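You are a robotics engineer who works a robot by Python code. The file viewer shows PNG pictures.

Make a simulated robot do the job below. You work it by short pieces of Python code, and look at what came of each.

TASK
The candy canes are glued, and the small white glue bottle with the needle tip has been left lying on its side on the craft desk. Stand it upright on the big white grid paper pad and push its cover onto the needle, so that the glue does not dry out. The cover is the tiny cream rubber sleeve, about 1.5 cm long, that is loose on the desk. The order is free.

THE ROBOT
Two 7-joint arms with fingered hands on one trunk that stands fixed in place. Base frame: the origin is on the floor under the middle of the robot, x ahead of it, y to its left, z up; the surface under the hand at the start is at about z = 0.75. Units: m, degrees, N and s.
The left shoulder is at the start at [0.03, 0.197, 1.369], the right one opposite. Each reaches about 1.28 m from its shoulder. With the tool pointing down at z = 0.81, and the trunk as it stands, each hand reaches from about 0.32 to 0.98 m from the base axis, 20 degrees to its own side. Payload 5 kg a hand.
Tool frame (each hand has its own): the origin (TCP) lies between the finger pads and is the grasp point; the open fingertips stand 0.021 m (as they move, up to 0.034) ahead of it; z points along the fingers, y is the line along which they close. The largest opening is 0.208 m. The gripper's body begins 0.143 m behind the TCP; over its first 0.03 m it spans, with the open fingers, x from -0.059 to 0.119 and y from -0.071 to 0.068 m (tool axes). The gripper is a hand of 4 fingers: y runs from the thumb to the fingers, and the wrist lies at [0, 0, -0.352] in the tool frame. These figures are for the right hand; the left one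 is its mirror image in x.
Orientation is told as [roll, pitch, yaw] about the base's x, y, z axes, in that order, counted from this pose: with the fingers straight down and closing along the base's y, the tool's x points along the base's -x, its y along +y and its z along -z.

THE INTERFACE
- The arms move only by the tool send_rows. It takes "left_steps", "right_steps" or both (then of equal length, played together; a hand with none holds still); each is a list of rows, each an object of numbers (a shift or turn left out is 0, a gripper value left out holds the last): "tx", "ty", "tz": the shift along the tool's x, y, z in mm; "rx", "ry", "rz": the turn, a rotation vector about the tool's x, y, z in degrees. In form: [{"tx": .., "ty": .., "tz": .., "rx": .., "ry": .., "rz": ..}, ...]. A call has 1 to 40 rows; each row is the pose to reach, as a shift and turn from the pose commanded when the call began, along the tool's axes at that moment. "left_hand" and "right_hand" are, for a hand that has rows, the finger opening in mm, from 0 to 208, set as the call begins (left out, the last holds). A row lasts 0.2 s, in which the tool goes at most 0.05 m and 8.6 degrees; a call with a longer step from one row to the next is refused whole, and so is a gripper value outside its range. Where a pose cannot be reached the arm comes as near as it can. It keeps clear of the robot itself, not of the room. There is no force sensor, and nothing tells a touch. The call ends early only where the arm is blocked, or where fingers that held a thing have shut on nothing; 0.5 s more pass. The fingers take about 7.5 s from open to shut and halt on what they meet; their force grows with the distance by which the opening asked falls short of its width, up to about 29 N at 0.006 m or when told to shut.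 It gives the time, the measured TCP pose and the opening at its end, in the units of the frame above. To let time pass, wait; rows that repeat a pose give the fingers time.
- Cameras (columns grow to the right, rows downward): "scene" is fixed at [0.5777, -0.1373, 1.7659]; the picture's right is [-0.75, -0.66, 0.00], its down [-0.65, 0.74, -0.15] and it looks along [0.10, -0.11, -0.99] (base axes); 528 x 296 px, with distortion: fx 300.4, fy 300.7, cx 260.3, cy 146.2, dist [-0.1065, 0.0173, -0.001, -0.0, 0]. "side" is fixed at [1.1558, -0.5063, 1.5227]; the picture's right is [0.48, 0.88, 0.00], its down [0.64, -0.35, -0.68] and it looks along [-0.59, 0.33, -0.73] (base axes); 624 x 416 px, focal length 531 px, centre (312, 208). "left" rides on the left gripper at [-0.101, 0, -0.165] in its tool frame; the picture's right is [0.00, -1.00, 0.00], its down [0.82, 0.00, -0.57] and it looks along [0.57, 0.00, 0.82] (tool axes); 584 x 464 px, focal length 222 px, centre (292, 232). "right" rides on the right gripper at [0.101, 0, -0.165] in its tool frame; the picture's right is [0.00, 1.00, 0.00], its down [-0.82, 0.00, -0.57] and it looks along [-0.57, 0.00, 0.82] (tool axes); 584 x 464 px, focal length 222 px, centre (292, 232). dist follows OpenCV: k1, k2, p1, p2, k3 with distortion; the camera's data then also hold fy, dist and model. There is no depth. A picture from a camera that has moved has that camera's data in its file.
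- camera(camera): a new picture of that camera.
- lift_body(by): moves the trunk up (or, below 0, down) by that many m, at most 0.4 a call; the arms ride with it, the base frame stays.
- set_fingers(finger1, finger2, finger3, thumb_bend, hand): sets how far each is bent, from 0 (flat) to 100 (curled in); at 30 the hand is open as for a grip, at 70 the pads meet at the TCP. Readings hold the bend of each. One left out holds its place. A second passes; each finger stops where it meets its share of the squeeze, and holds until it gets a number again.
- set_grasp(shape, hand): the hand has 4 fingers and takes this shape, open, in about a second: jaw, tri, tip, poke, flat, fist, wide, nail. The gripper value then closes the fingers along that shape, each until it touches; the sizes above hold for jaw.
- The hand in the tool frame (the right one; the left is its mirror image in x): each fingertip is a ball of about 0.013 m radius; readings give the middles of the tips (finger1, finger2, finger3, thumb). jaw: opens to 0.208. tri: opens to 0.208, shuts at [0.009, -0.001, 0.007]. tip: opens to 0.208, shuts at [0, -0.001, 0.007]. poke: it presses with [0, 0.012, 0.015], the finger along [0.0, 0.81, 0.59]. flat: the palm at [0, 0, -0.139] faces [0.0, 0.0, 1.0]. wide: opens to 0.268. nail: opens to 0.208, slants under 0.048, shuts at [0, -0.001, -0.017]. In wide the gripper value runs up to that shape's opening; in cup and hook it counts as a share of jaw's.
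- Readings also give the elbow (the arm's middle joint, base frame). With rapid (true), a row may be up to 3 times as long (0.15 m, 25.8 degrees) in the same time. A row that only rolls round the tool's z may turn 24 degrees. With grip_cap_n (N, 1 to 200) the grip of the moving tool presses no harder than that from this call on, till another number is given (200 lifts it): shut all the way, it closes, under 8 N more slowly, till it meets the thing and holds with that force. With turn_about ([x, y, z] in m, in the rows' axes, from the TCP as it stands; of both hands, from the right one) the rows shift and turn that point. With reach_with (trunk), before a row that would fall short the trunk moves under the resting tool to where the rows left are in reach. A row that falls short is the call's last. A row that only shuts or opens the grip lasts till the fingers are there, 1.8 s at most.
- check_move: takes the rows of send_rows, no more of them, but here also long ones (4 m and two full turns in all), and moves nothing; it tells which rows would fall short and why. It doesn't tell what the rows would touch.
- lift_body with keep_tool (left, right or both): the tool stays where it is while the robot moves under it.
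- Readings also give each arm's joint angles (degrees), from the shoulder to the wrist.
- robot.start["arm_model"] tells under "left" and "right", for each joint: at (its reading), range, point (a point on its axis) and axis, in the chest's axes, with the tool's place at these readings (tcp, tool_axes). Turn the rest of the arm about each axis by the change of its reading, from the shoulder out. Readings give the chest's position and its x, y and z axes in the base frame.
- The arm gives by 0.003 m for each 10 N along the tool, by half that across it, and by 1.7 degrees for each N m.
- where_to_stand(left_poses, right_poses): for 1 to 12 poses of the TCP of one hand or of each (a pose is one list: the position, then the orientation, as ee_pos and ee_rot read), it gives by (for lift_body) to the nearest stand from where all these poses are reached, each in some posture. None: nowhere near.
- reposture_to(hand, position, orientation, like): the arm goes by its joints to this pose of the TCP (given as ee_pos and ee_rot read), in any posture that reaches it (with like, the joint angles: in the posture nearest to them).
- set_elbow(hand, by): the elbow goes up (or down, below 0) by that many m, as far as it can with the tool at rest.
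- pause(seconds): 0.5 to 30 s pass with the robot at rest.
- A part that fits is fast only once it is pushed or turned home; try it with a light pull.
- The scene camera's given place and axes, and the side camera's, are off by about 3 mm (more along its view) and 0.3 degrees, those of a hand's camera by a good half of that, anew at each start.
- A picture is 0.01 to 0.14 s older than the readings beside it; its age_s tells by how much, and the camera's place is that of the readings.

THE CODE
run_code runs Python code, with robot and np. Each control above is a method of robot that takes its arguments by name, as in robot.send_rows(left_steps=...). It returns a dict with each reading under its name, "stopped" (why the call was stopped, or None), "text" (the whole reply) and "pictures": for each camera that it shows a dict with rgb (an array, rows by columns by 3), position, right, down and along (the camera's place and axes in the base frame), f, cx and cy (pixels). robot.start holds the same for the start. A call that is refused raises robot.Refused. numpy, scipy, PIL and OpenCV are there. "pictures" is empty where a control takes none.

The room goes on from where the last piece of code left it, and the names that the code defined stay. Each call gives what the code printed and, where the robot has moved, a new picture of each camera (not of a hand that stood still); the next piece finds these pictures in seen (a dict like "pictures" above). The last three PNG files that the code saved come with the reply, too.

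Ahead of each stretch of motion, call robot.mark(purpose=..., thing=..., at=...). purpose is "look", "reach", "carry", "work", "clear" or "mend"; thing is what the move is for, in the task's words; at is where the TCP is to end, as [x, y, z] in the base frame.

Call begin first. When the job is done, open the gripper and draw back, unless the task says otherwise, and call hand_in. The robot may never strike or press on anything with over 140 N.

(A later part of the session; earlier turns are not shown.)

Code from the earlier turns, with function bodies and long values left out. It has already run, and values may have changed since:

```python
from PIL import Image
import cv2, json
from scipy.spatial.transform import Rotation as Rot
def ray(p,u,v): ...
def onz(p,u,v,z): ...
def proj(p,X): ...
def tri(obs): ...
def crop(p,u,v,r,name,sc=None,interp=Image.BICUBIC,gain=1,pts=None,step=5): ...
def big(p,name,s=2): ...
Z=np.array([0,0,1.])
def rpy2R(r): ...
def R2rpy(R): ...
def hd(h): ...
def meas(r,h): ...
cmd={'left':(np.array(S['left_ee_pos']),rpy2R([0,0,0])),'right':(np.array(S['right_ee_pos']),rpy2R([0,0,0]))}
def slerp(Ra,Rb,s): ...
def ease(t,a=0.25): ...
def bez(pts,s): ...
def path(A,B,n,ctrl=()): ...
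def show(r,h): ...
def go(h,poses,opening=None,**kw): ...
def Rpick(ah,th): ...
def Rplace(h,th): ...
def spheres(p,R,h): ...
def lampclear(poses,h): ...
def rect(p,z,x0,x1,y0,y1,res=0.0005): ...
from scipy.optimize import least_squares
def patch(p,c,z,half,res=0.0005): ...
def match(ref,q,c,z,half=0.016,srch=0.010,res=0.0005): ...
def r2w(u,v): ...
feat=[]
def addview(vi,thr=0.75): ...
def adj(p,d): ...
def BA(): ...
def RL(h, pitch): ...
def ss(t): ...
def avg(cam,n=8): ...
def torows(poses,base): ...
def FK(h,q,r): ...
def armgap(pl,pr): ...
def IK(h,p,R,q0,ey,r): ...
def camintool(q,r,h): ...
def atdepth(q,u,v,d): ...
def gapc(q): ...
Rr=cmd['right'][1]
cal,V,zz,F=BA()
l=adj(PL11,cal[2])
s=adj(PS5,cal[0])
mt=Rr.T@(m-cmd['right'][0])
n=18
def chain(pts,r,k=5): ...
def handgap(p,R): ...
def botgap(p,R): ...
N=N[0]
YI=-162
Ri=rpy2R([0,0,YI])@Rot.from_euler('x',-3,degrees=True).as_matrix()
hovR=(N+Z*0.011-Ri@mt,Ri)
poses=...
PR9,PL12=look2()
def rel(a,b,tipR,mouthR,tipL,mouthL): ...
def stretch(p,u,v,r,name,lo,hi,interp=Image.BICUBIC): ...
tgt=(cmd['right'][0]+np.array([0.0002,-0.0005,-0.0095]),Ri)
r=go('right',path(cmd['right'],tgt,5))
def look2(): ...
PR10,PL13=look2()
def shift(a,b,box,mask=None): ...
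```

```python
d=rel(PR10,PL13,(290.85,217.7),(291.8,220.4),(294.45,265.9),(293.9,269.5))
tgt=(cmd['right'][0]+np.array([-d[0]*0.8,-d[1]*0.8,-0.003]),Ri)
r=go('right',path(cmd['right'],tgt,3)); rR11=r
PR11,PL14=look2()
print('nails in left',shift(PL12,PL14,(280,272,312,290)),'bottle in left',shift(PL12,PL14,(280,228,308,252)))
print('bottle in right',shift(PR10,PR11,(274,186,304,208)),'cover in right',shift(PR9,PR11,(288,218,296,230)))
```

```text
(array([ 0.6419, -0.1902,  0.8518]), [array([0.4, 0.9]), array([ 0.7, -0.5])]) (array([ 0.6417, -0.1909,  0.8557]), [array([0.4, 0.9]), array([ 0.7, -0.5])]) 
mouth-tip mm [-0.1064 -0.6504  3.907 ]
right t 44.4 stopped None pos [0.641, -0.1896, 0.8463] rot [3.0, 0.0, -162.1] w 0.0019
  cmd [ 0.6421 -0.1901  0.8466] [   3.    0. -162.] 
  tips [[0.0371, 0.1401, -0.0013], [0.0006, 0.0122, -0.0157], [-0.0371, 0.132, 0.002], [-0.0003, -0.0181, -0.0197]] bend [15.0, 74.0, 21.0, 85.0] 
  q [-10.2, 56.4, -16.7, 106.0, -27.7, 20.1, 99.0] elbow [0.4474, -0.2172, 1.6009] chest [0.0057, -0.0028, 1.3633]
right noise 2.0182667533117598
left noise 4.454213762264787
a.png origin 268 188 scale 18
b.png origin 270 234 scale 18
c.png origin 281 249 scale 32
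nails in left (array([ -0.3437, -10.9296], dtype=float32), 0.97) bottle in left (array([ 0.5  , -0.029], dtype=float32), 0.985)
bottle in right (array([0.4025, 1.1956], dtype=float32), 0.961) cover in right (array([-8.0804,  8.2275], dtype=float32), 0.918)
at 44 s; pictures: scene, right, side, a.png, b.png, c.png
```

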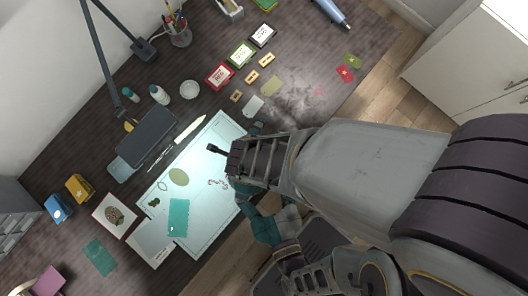

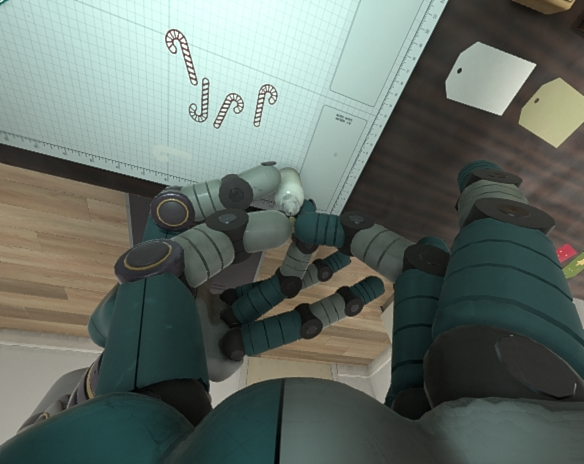

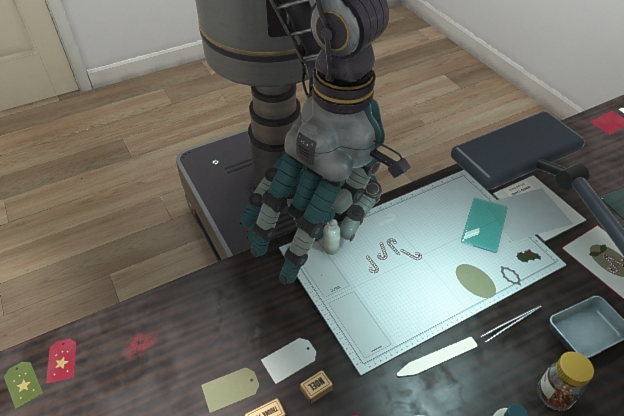

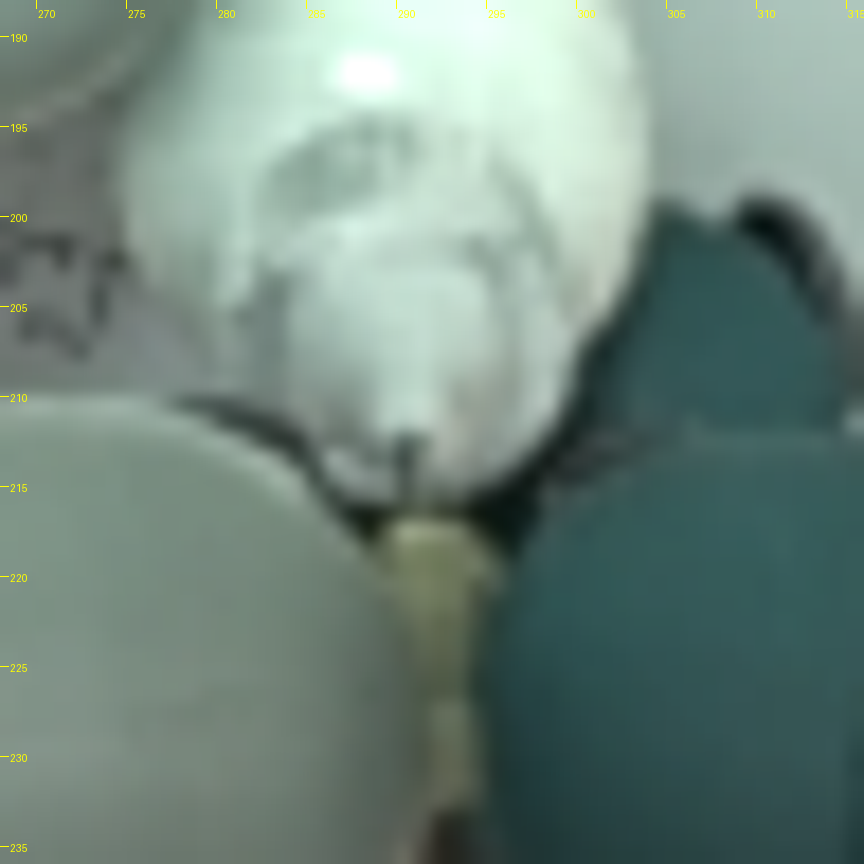

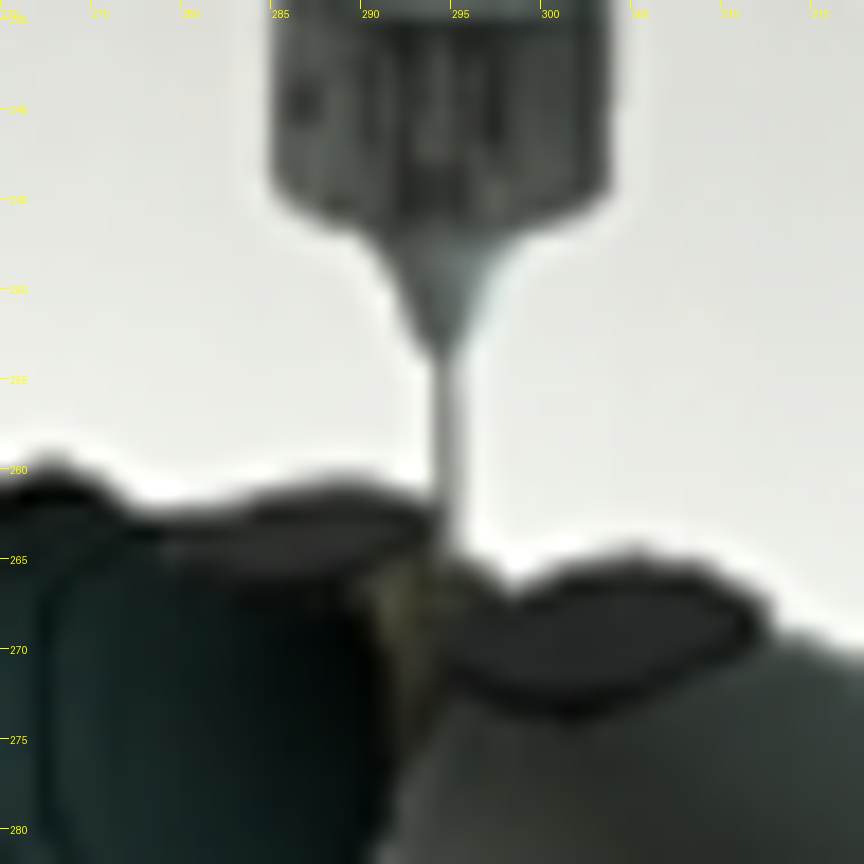

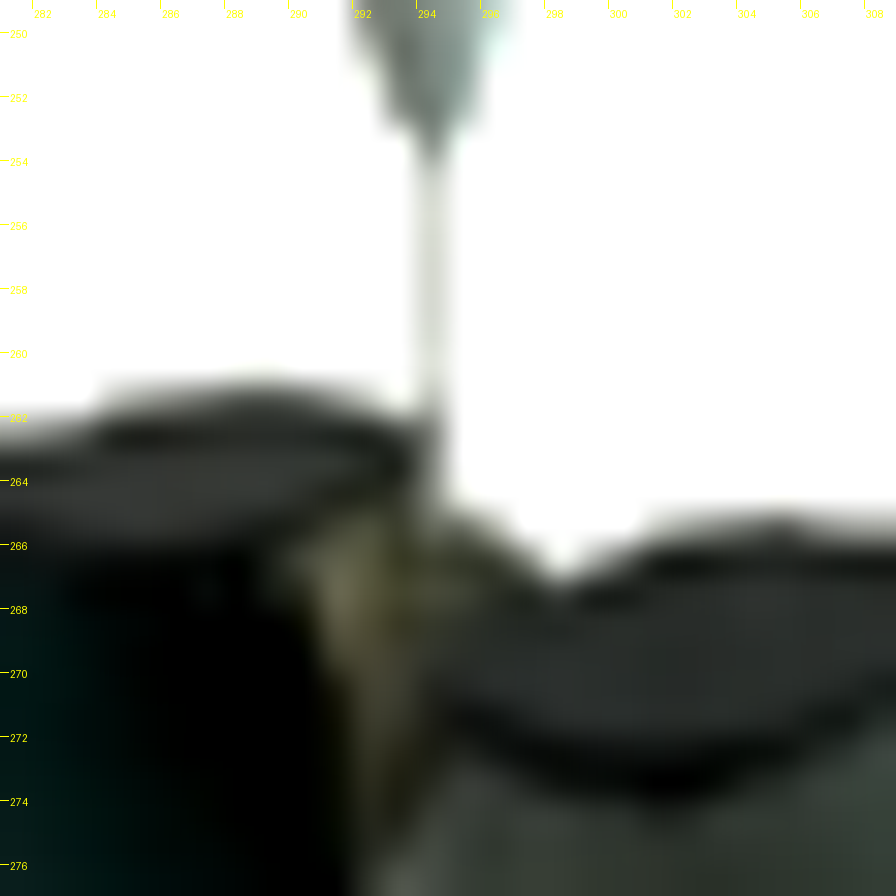

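```python
d=rel(PR11,PL14,(291.1,219.4),(291.85,220.4),(294.7,265.9),(294.25,266.7))
p0=cmd['right'][0]+np.array([-d[0]*0.8,-d[1]*0.8,0])
robot.mark(purpose='work',thing='cover onto the needle',at=[float(v) for v in p0-Z*0.015])
r=go('right',[(p0-Z*k,Ri) for k in (0.0003,0.0012,0.0024,0.0036,0.0048,0.006)]); rR12=r
PR12,PL15=look2()
print('nails in left',shift(PL12,PL15,(280,272,312,290)),'bottle in left',shift(PL12,PL15,(280,228,308,250)))
print('bottle in right',shift(PR11,PR12,(274,186,304,206)))
```

```text
(array([ 0.6407, -0.1892,  0.851 ]), [array([0.5, 0.9]), array([ 0.8, -0.5])]) (array([ 0.6406, -0.1897,  0.852 ]), [array([0.4, 0.8]), array([ 0.7, -0.4])]) 
mouth-tip mm [-0.1029 -0.583   0.9831]
right t 46.0 stopped None pos [0.6421, -0.1893, 0.8416] rot [3.0, 0.0, -162.1] w 0.002
  cmd [ 0.6422 -0.1896  0.8406] [   3.    0. -162.] 
  tips [[0.0371, 0.1317, 0.0028], [0.0006, 0.0122, -0.0157], [-0.0371, 0.132, 0.002], [-0.0003, -0.0181, -0.0197]] bend [21.0, 74.0, 21.0, 86.0] 
  q [-10.2, 57.0, -16.8, 105.8, -27.7, 19.6, 99.0] elbow [0.4505, -0.2167, 1.5987] chest [0.0057, -0.0028, 1.3633]
right noise 4.813362042136289
left noise 1.339071097496431
a.png origin 268 188 scale 18
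b.png origin 270 234 scale 18
c.png origin 281 249 scale 32
nails in left (array([ -0.3825, -16.784 ], dtype=float32), 0.977) bottle in left (array([ 0.5339, -0.0098], dtype=float32), 0.985)
bottle in right (array([0.3417, 2.5311], dtype=float32), 0.938)
at 46 s; pictures: scene, right, side, a.png, b.png, c.png
```

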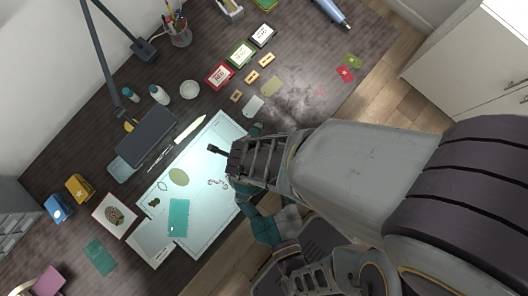

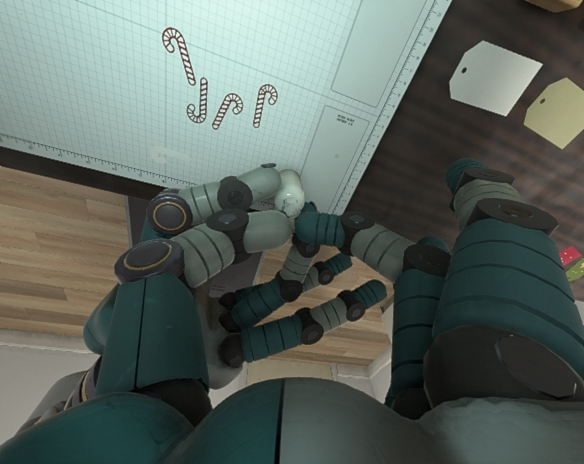

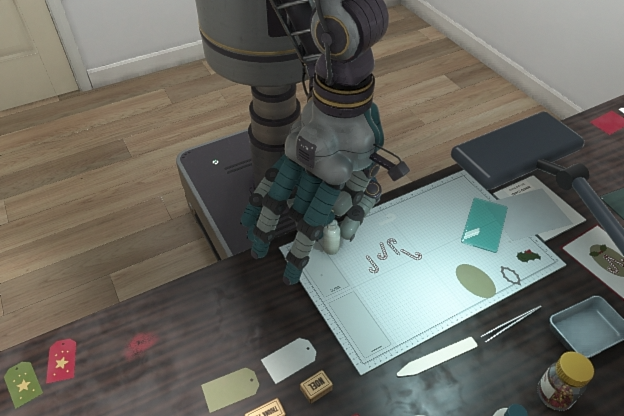

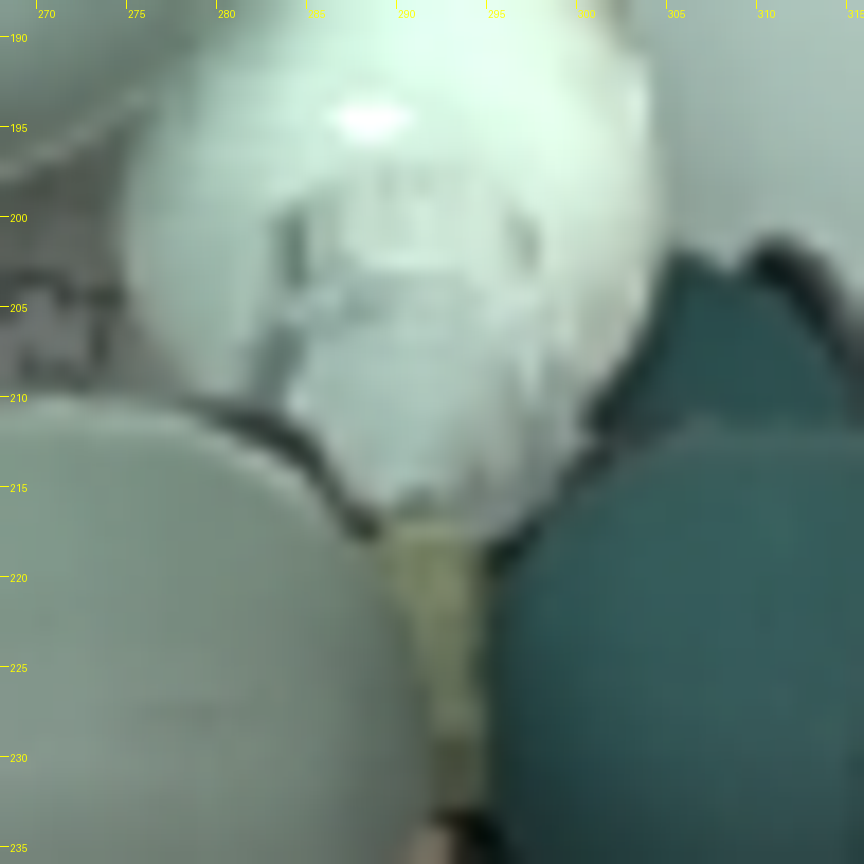

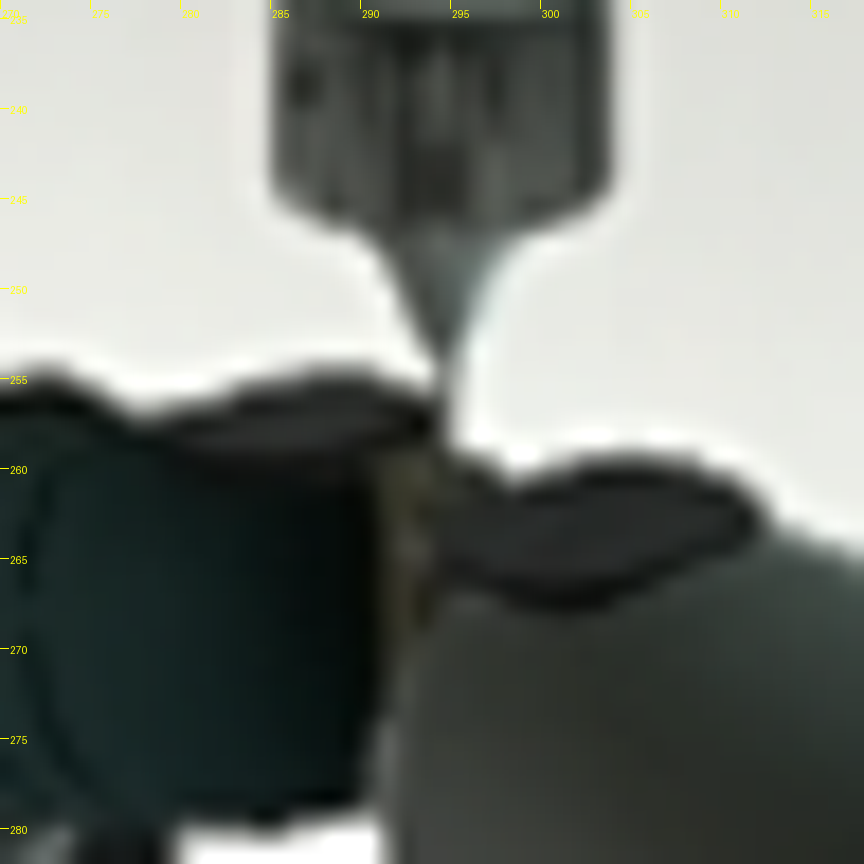

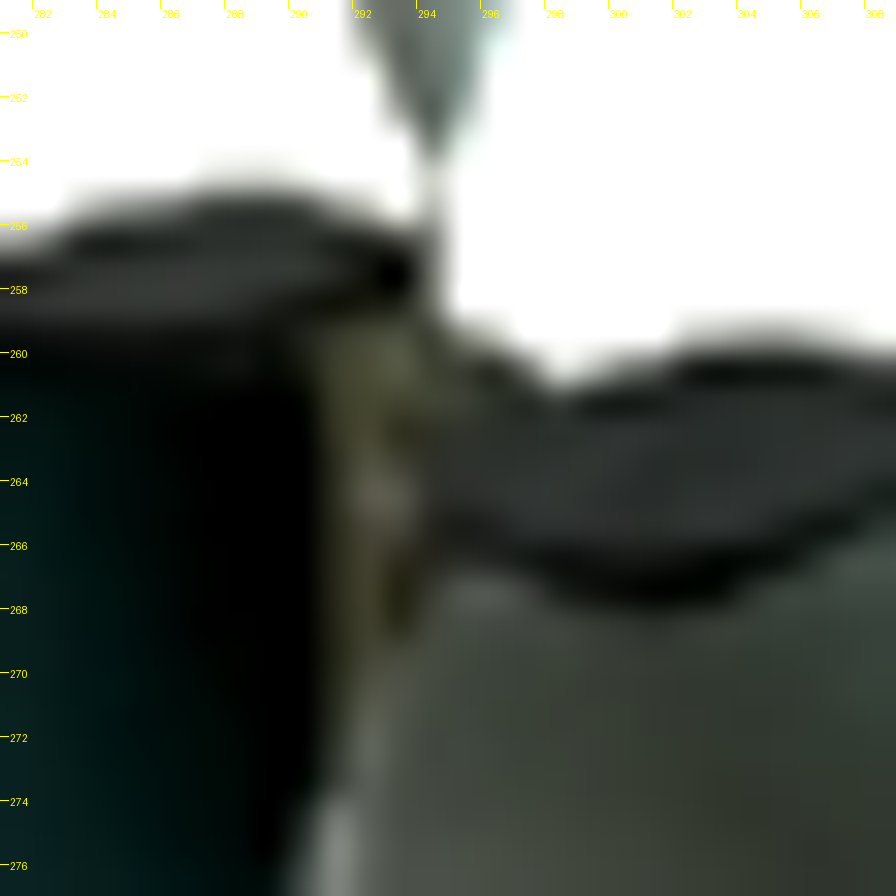

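```python
p0=cmd['right'][0]+np.array([0,0.0004,0])
r=go('right',[(p0-Z*k,Ri) for k in np.linspace(0.0012,0.0088,8)]); rR13=r; show(r,'left')
def look2():
    a=avg('right',8);b=avg('left',16)
    crop(a,292,218,24,'a.png',gain=1.3)
    crop(b,294,250,24,'b.png',gain=1.3)
    stretch(b,295,254,14,'c.png',10,130)
    return a,b
PR13,PL16=look2()
print('thumb nail in left',shift(PL15,PL16,(299,256,316,272)),'bottle in left',shift(PL15,PL16,(280,226,308,244)))
```

```text
right t 47.9 stopped None pos [0.6412, -0.19, 0.8342] rot [3.0, 0.0, -162.1] w 0.0026
  cmd [ 0.6422 -0.1892  0.8318] [   3.    0. -162.] 
  tips [[0.0372, 0.1311, 0.0022], [0.0006, 0.0122, -0.0157], [-0.0371, 0.132, 0.002], [-0.0003, -0.0181, -0.0197]] bend [22.0, 74.0, 21.0, 86.0] 
  q [-10.2, 57.9, -17.0, 105.4, -27.6, 19.1, 99.1] elbow [0.4503, -0.212, 1.5926] chest [0.0055, -0.0027, 1.3633]
left t 47.9 stopped None pos [0.6295, -0.1854, 0.8025] rot [-3.3, 70.0, 147.8] w 0.0258
  cmd [ 0.6308 -0.187   0.8011] [ -3.3302  69.8685 147.8718] 
  tips [[-0.0368, 0.1407, -0.0023], [0.0003, 0.0242, 0.0079], [0.037, 0.1413, -0.0028], [-0.0002, -0.0305, 0.0063]] bend [15.0, 66.0, 15.0, 64.0] 
  q [-50.8, 103.4, -25.4, 113.0, -163.7, 85.5, 108.0] elbow [0.3342, -0.176, 1.3442] chest [0.0055, -0.0027, 1.3633]
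right noise 1.1767171890947774
left noise 5.102260215950006
a.png origin 268 194 scale 18
b.png origin 270 226 scale 18
c.png origin 281 240 scale 32
thumb nail in left (array([ 0.9217, -6.1064], dtype=float32), 0.997) bottle in left (array([0.1368, 0.0513], dtype=float32), 0.992)
at 48 s; pictures: scene, right, side, a.png, b.png, c.png
```

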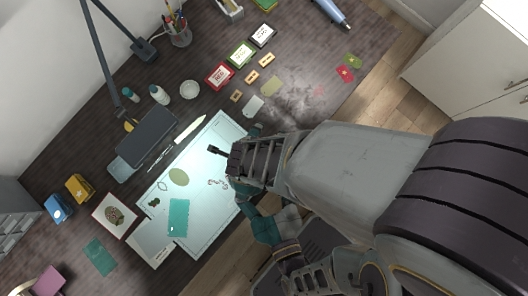

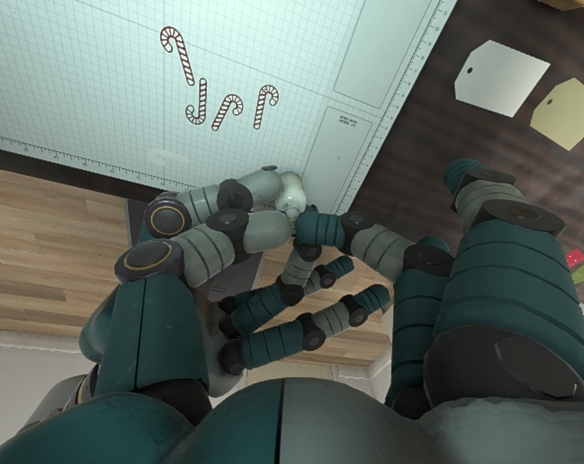

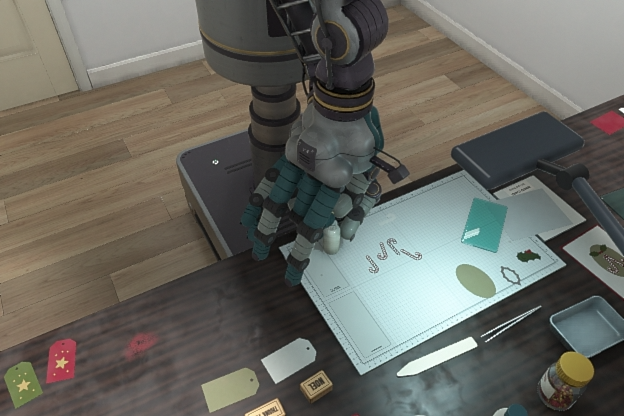

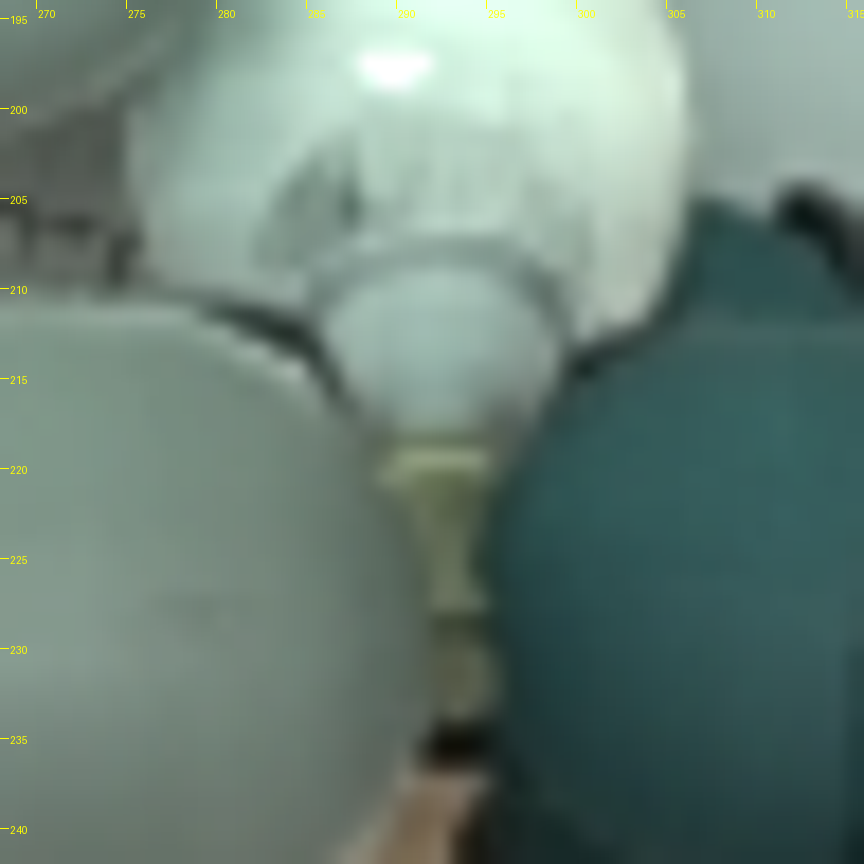

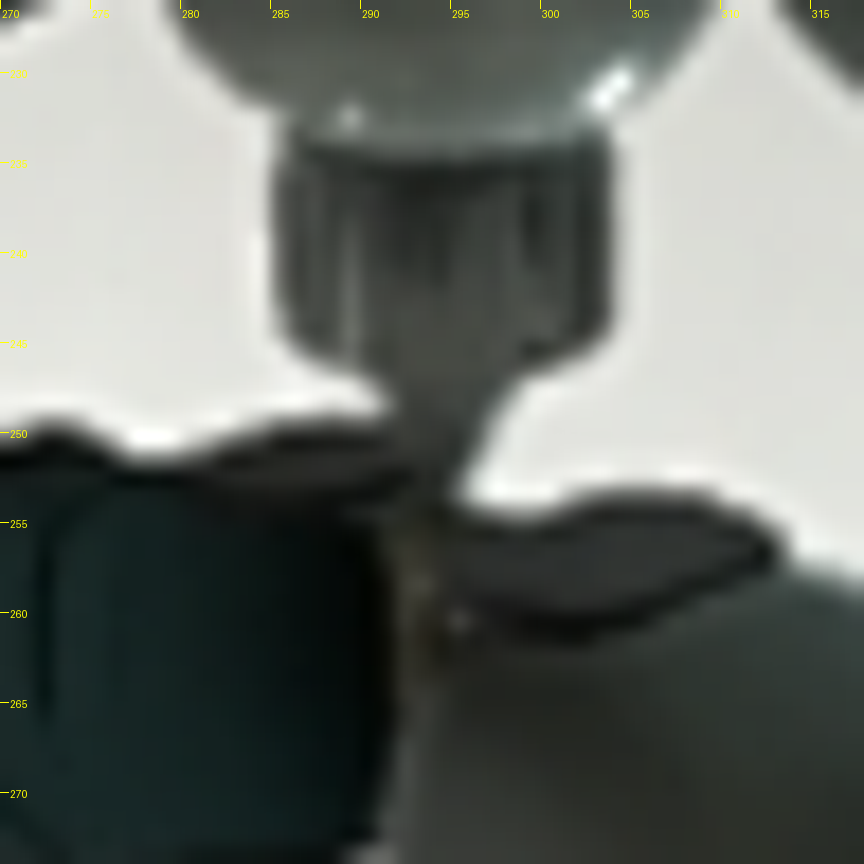

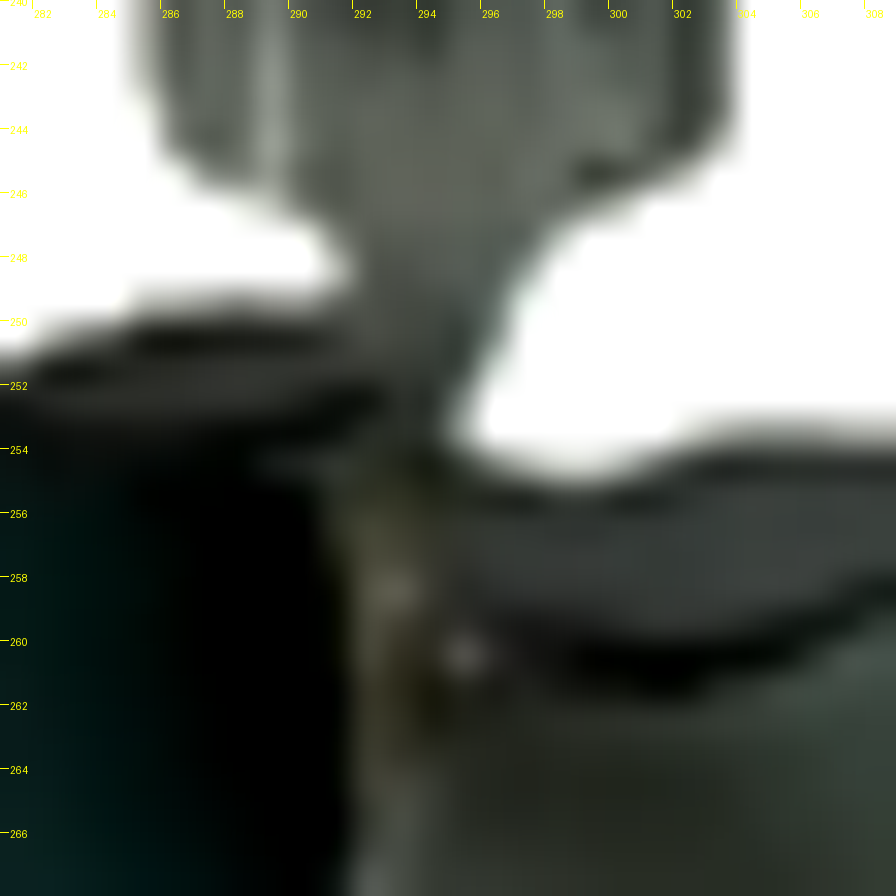

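```python
p0=cmd['right'][0]
r=go('right',[(p0-Z*k,Ri) for k in (0.0005,0.0012,0.0019,0.0026)],grip_cap_n=10); rR14=r; show(r,'left')
PR14,PL17=look2()
print('thumb nail in left',shift(PL16,PL17,(300,250,317,266)),'bottle in left',shift(PL15,PL17,(280,226,308,244)))
print('pad in right',shift(PR13,PR14,(180,70,285,135)),shift(PR12,PR13,(180,70,285,135)),shift(PR11,PR12,(180,70,285,135)))
```

```text
right t 48.9 stopped None pos [0.6415, -0.1886, 0.8319] rot [3.0, 0.1, -162.1] w 0.0029
  cmd [ 0.6422 -0.1892  0.8292] [   3.    0. -162.] 
  tips [[0.0367, 0.1256, 0.0061], [-0.0003, 0.012, -0.0168], [-0.0372, 0.125, 0.0054], [-0.0001, -0.0161, -0.0199]] bend [25.0, 75.0, 25.0, 87.0] 
  q [-10.1, 58.1, -17.0, 105.3, -27.5, 18.9, 99.1] elbow [0.4551, -0.2148, 1.5928] chest [0.0053, -0.0026, 1.3633]
left t 48.9 stopped None pos [0.6293, -0.1852, 0.8025] rot [-3.3, 69.9, 147.8] w 0.0258
  cmd [ 0.6308 -0.187   0.8011] [ -3.3302  69.8685 147.8718] 
  tips [[-0.0368, 0.1407, -0.0023], [0.0003, 0.0242, 0.0079], [0.037, 0.1413, -0.0028], [-0.0002, -0.0305, 0.0063]] bend [15.0, 66.0, 15.0, 64.0] 
  q [-50.8, 103.4, -25.4, 113.1, -163.7, 85.4, 108.0] elbow [0.3342, -0.176, 1.3442] chest [0.0053, -0.0026, 1.3633]
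right noise 3.2719014356033758
left noise 1.1726632291572319
a.png origin 268 194 scale 18
b.png origin 270 226 scale 18
c.png origin 281 240 scale 32
thumb nail in left (array([-0.2058, -1.8103], dtype=float32), 0.997) bottle in left (array([0.2271, 0.0335], dtype=float32), 0.988)
pad in right (array([-0.4062,  0.7541], dtype=float32), 0.954) (array([-0.2386,  0.9804], dtype=float32), 0.814) (array([-1.1994,  0.5241], dtype=float32), 0.807)
at 49 s; pictures: scene, side, a.png, b.png, c.png
```

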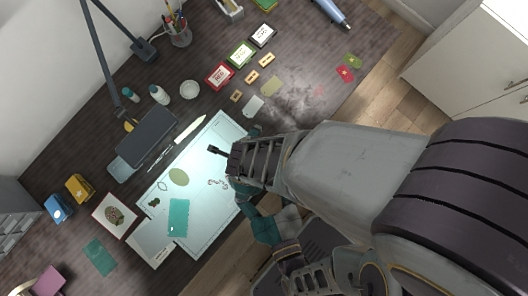

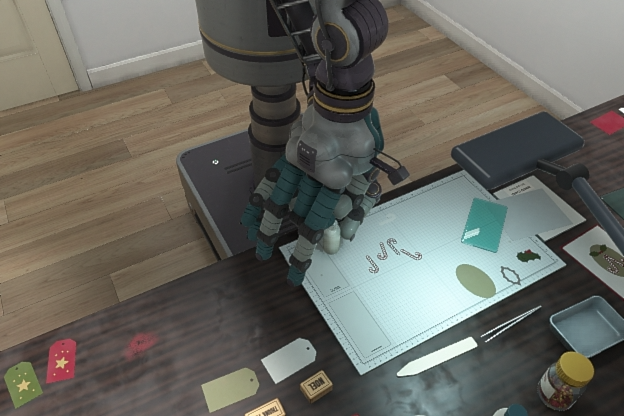

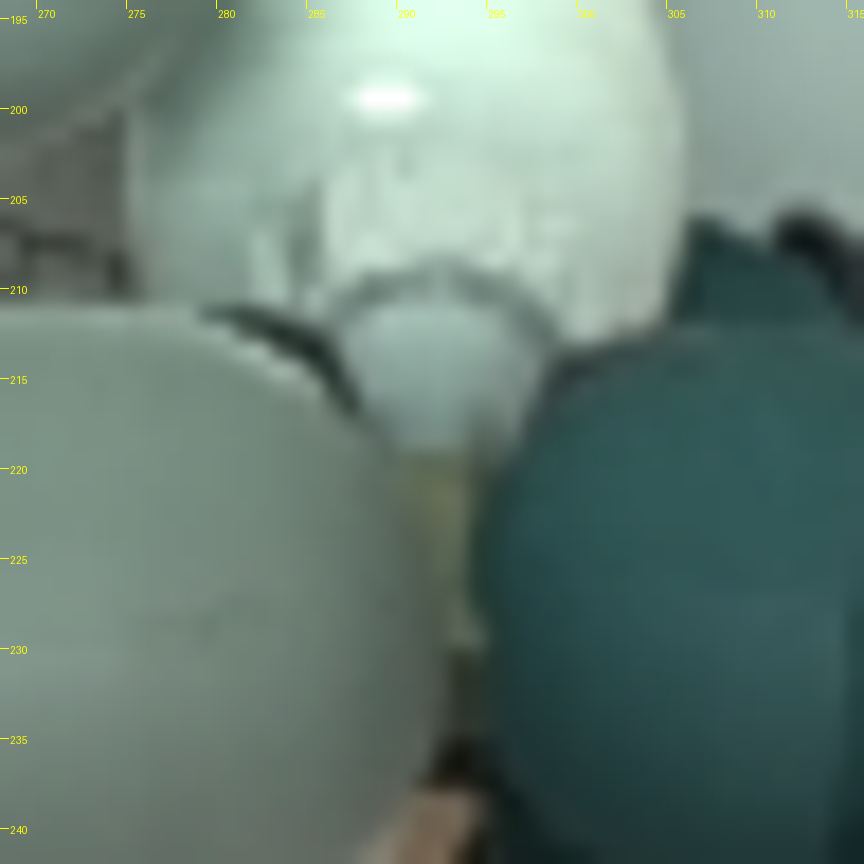

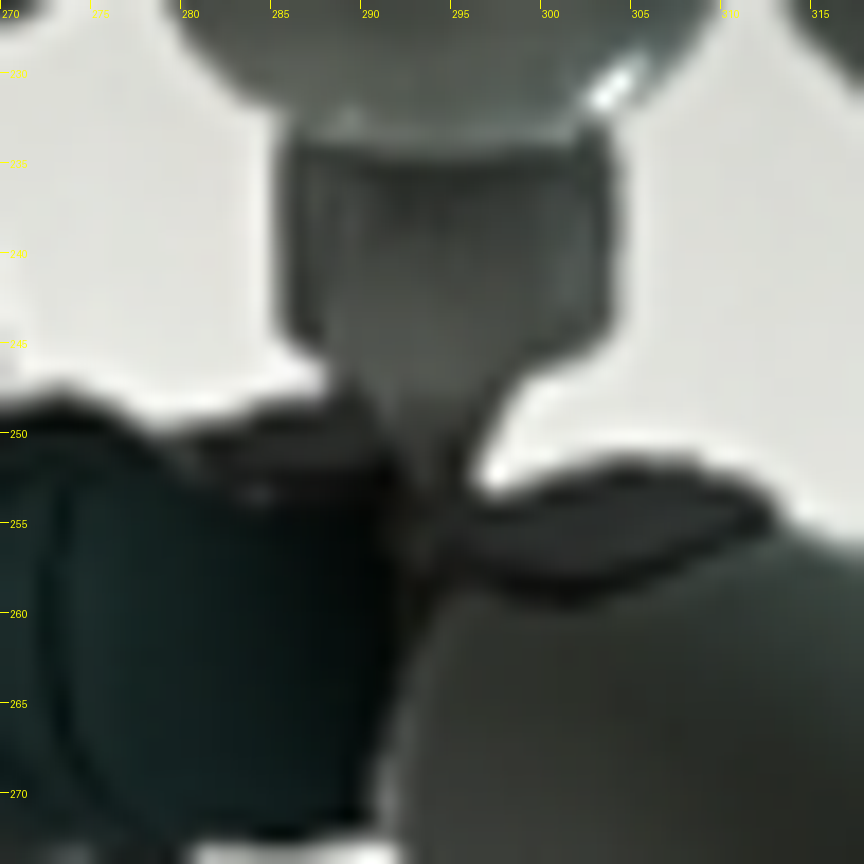

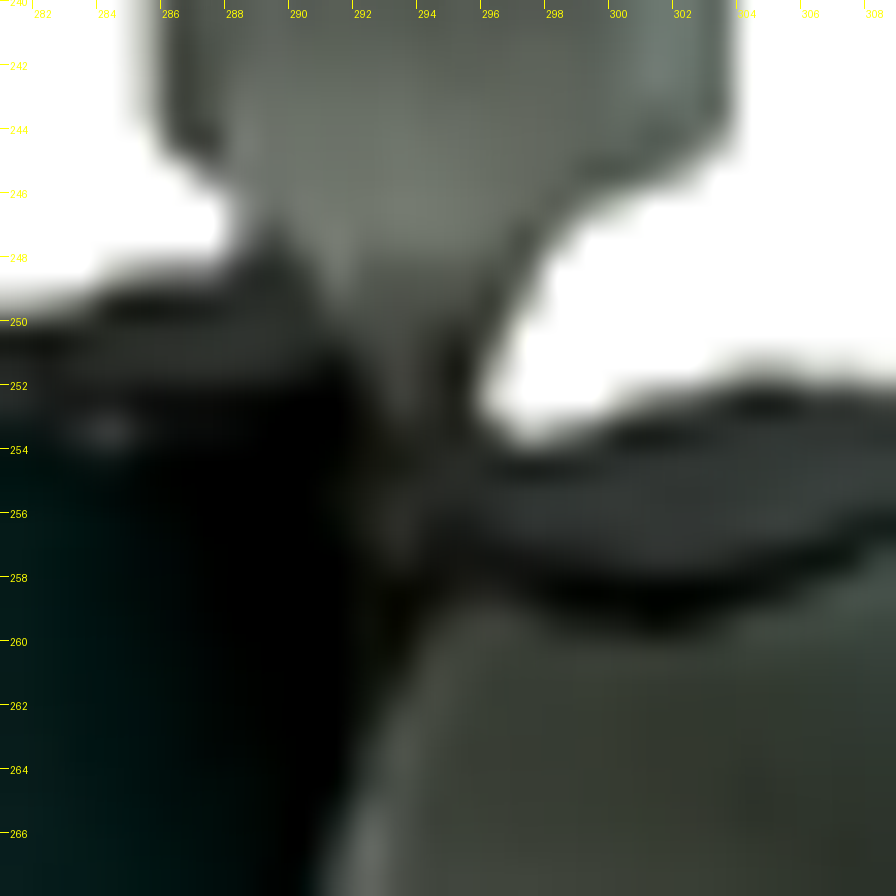

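```python
def campose(q,ref):
    qr=adj(ref,cal[3]); q0=adj(q,cal[3]); O=[]
    pts=[np.array([*F[i],zz[feat[i][1]]]) for i in (2,3,4,5,6,7,10,11,12,13)]+[np.array([x,y,zz[0]]) for x,y in[(0.68,-0.257),(0.78,-0.257),(0.60,-0.02),(0.60,0.04),(0.715,-0.222)]]
    for X in pts:
        m=match(qr,q0,X,X[2],half=0.014,srch=0.005)
        if m and m[1]>0.8: O.append((X,m[0]))
    s=least_squares(lambda d:np.concatenate([proj(adj(q0,d),X)-uv for X,uv in O]),np.zeros(6),x_scale=0.001,loss='soft_l1',f_scale=0.1)
    q1=adj(q0,s.x); return q1,len(O),np.abs(s.fun).mean()
for nm,q,cz in [('9',PR9,0.8591),('10',PR10,0.8496),('11',PR11,0.8466),('12',PR12,0.8406),('13',PR13,0.8318),('14',PR14,0.8292)]:
    q1,k,e_=campose(q,PR12); m=atdepth(q1,291.8,220.4,0.1905); print(nm,k,round(e_,2),m*1000,'lag',round((m[2]-cz)*1000,2))
ims=[]
for q in (PR12,PR13,PR14):
    a=np.clip((q['f32'][200:242,280:304]-10)/170*255,0,255).astype(np.uint8); ims.append(cv2.resize(a,None,fx=18,fy=18,interpolation=cv2.INTER_CUBIC))
Image.fromarray(np.hstack(ims)).save('a.png')
for q in (PR12,PR13,PR14):
    a=q['f32'][204:240,292:294].mean(1); print(np.round(a[:,1]).astype(int)); print(np.round((a[:,1]-a[:,2])/a[:,1]*100).astype(int))
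big(PL17,'b.png')
```

```text
9 15 0.04 [ 641.1768 -187.7699  861.3524] lag 2.25
10 15 0.05 [ 641.2759 -189.1109  852.7945] lag 3.19
11 15 0.04 [ 641.2817 -188.7453  849.7234] lag 3.12
12 15 0.01 [ 641.3329 -188.5862  843.5582] lag 2.96
13 15 0.04 [ 641.1093 -187.6162  836.8863] lag 5.09
14 15 0.05 [ 641.5733 -187.5073  834.818 ] lag 5.62
[160 156 156 153 153 152 149 141 134 129 125 109 100 112  96  96 100  97  89  89  86  83  83  86  78  61  60  61  58  32  53  54  35  23  22  23]
[ 6  6  5  6  6  5  6  6  6  6  6  7 11 14 21 22 22 22 22 21 21 20 20 18 18 22 20 18 17 27 17 16 24 31 30 27]
[156 155 158 129 128 148 148 142 141 138 131 125 123 112  90 117  86  77  75  79  81  82  86  84  57  61  69  69  70  67  32  14  36  82  81  70]
[ 7  6  5  6  6  5  5  6  5  5  5  6  6 10 19 18 25 25 24 21 20 19 19 18 23 21 19 20 18 15 21 41 21 14 16 20]
[170 169 170 163 134 120 126 144 140 133 127 122 114 107 101  83  79  84  82  80  76  74  70  72  73  72  54  51  51  49  48  32  21  31  72  76]
[ 7  7  7  6  6  6  5  5  5  5  5  5  5  6  8 15 20 20 20 19 17 16 16 16 15 15 17 16 15 14 13 17 25 24 15 17]
at 49 s; pictures: a.png, b.png
```

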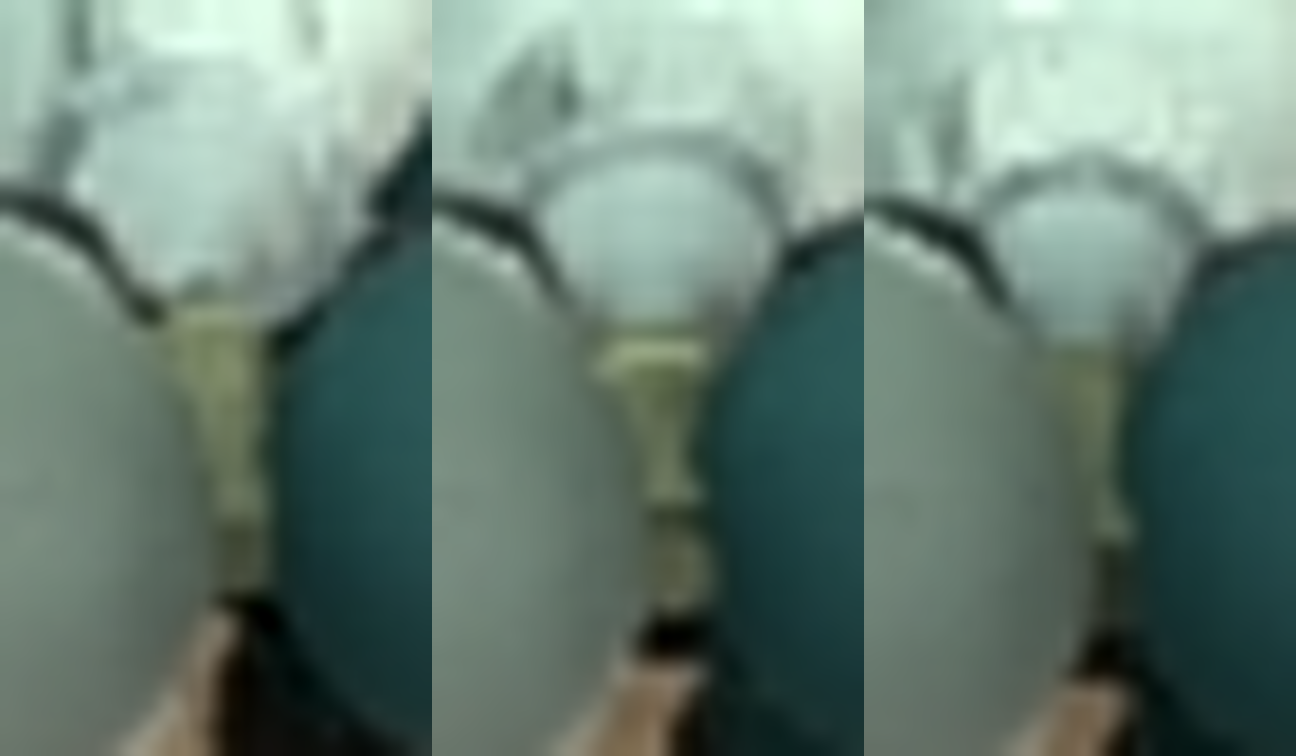

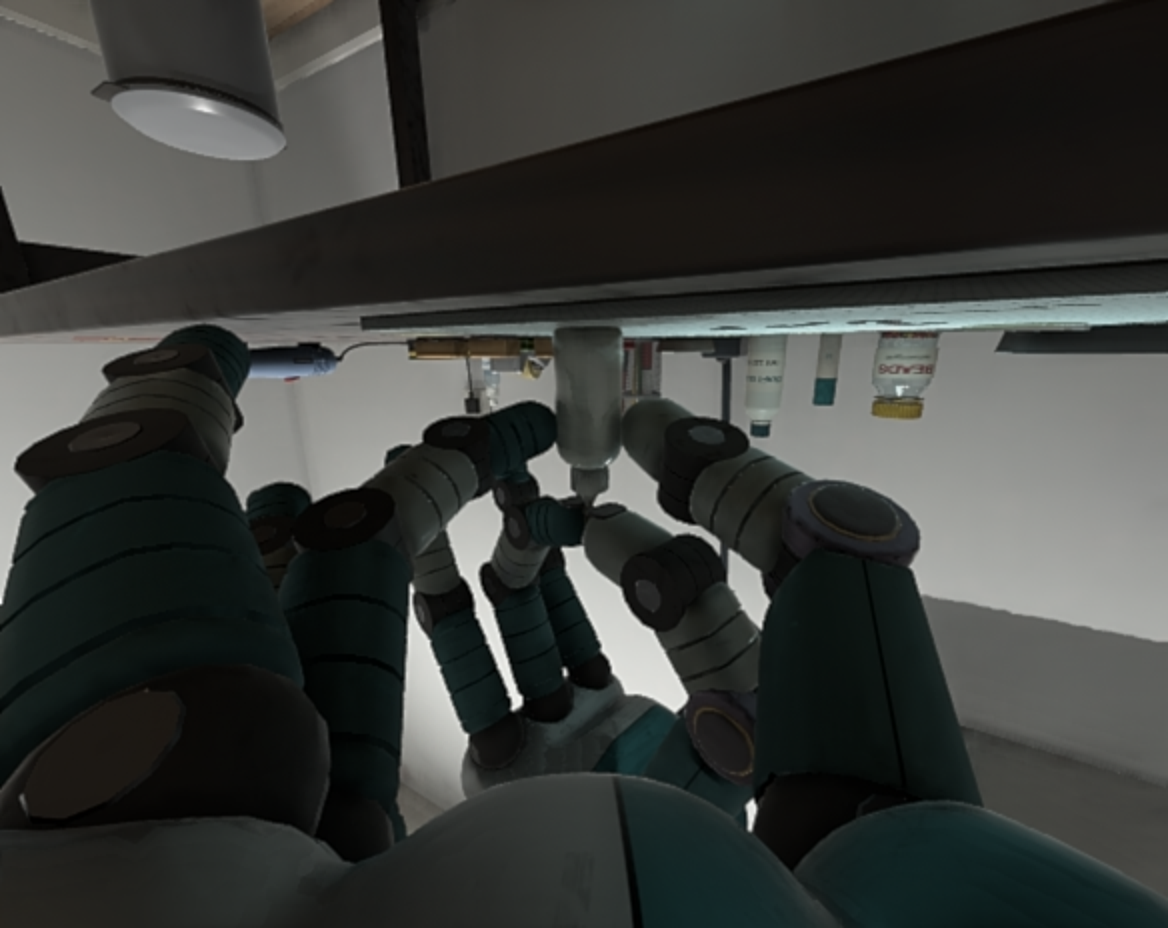

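```python
p0=cmd['right'][0]+np.array([0,-0.0003,0])
r=go('right',[(p0-Z*k,Ri) for k in (0.0008,0.0016,0.0024)]); rR15=r
PR15,PL18=look2()
print('thumb nail in left',shift(PL17,PL18,(300,248,317,264)),'bottle in left',shift(PL15,PL18,(280,226,308,244)))
q1,k,e_=campose(PR15,PR12); m=atdepth(q1,291.8,220.4,0.1905); print(m*1000,'lag',(m[2]-cmd['right'][0][2])*1000)
ims=[]
for q in (PR13,PR14,PR15):
    a=np.clip((q['f32'][200:242,280:304]-10)/170*255,0,255).astype(np.uint8); ims.append(cv2.resize(a,None,fx=18,fy=18,interpolation=cv2.INTER_CUBIC))
    a=q['f32'][204:240,292:294].mean(1); print(np.round(a[:,1]).astype(int)); print(np.round((a[:,1]-a[:,2])/a[:,1]*100).astype(int))
Image.fromarray(np.hstack(ims)).save('a.png')
```

```text
right t 49.7 stopped None pos [0.6421, -0.1886, 0.8304] rot [3.0, 0.1, -162.1] w 0.0031
  cmd [ 0.6422 -0.1895  0.8268] [   3.    0. -162.] 
  tips [[0.0366, 0.1244, 0.0054], [-0.0003, 0.012, -0.0168], [-0.0364, 0.1238, 0.0061], [-0.0001, -0.0161, -0.0199]] bend [25.0, 75.0, 26.0, 87.0] 
  q [-10.1, 58.2, -17.0, 105.2, -27.5, 18.8, 99.1] elbow [0.4558, -0.2121, 1.5902] chest [0.0052, -0.0026, 1.3633]
right noise 2.706842690965597
left noise 3.857746340180754
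a.png origin 268 194 scale 18
b.png origin 270 226 scale 18
c.png origin 281 240 scale 32
thumb nail in left (array([-0.1806, -0.7994], dtype=float32), 0.997) bottle in left (array([ 0.2649, -0.0088], dtype=float32), 0.984)
[ 641.8058 -187.5384  833.8662] lag 7.103398477697476
[156 155 158 129 128 148 148 142 141 138 131 125 123 112  90 117  86  77  75  79  81  82  86  84  57  61  69  69  70  67  32  14  36  82  81  70]
[ 7  6  5  6  6  5  5  6  5  5  5  6  6 10 19 18 25 25 24 21 20 19 19 18 23 21 19 20 18 15 21 41 21 14 16 20]
[170 169 170 163 134 120 126 144 140 133 127 122 114 107 101  83  79  84  82  80  76  74  70  72  73  72  54  51  51  49  48  32  21  31  72  76]
[ 7  7  7  6  6  6  5  5  5  5  5  5  5  6  8 15 20 20 20 19 17 16 16 16 15 15 17 16 15 14 13 17 25 24 15 17]
[165 165 165 174 181 121 111 145 156 147 141 137 126 116 110  93  84  90  91  87  81  77  69  66  71  74  73  63  62  65  65  50  26  19  36  80]
[ 7  7  7  7  5  7  7  5  5  5  5  5  6  6  8 15 20 20 19 18 17 15 15 15 15 16 16 18 18 17 16 17 22 30 24 16]
at 50 s; pictures: scene, side, b.png, c.png, a.png
```

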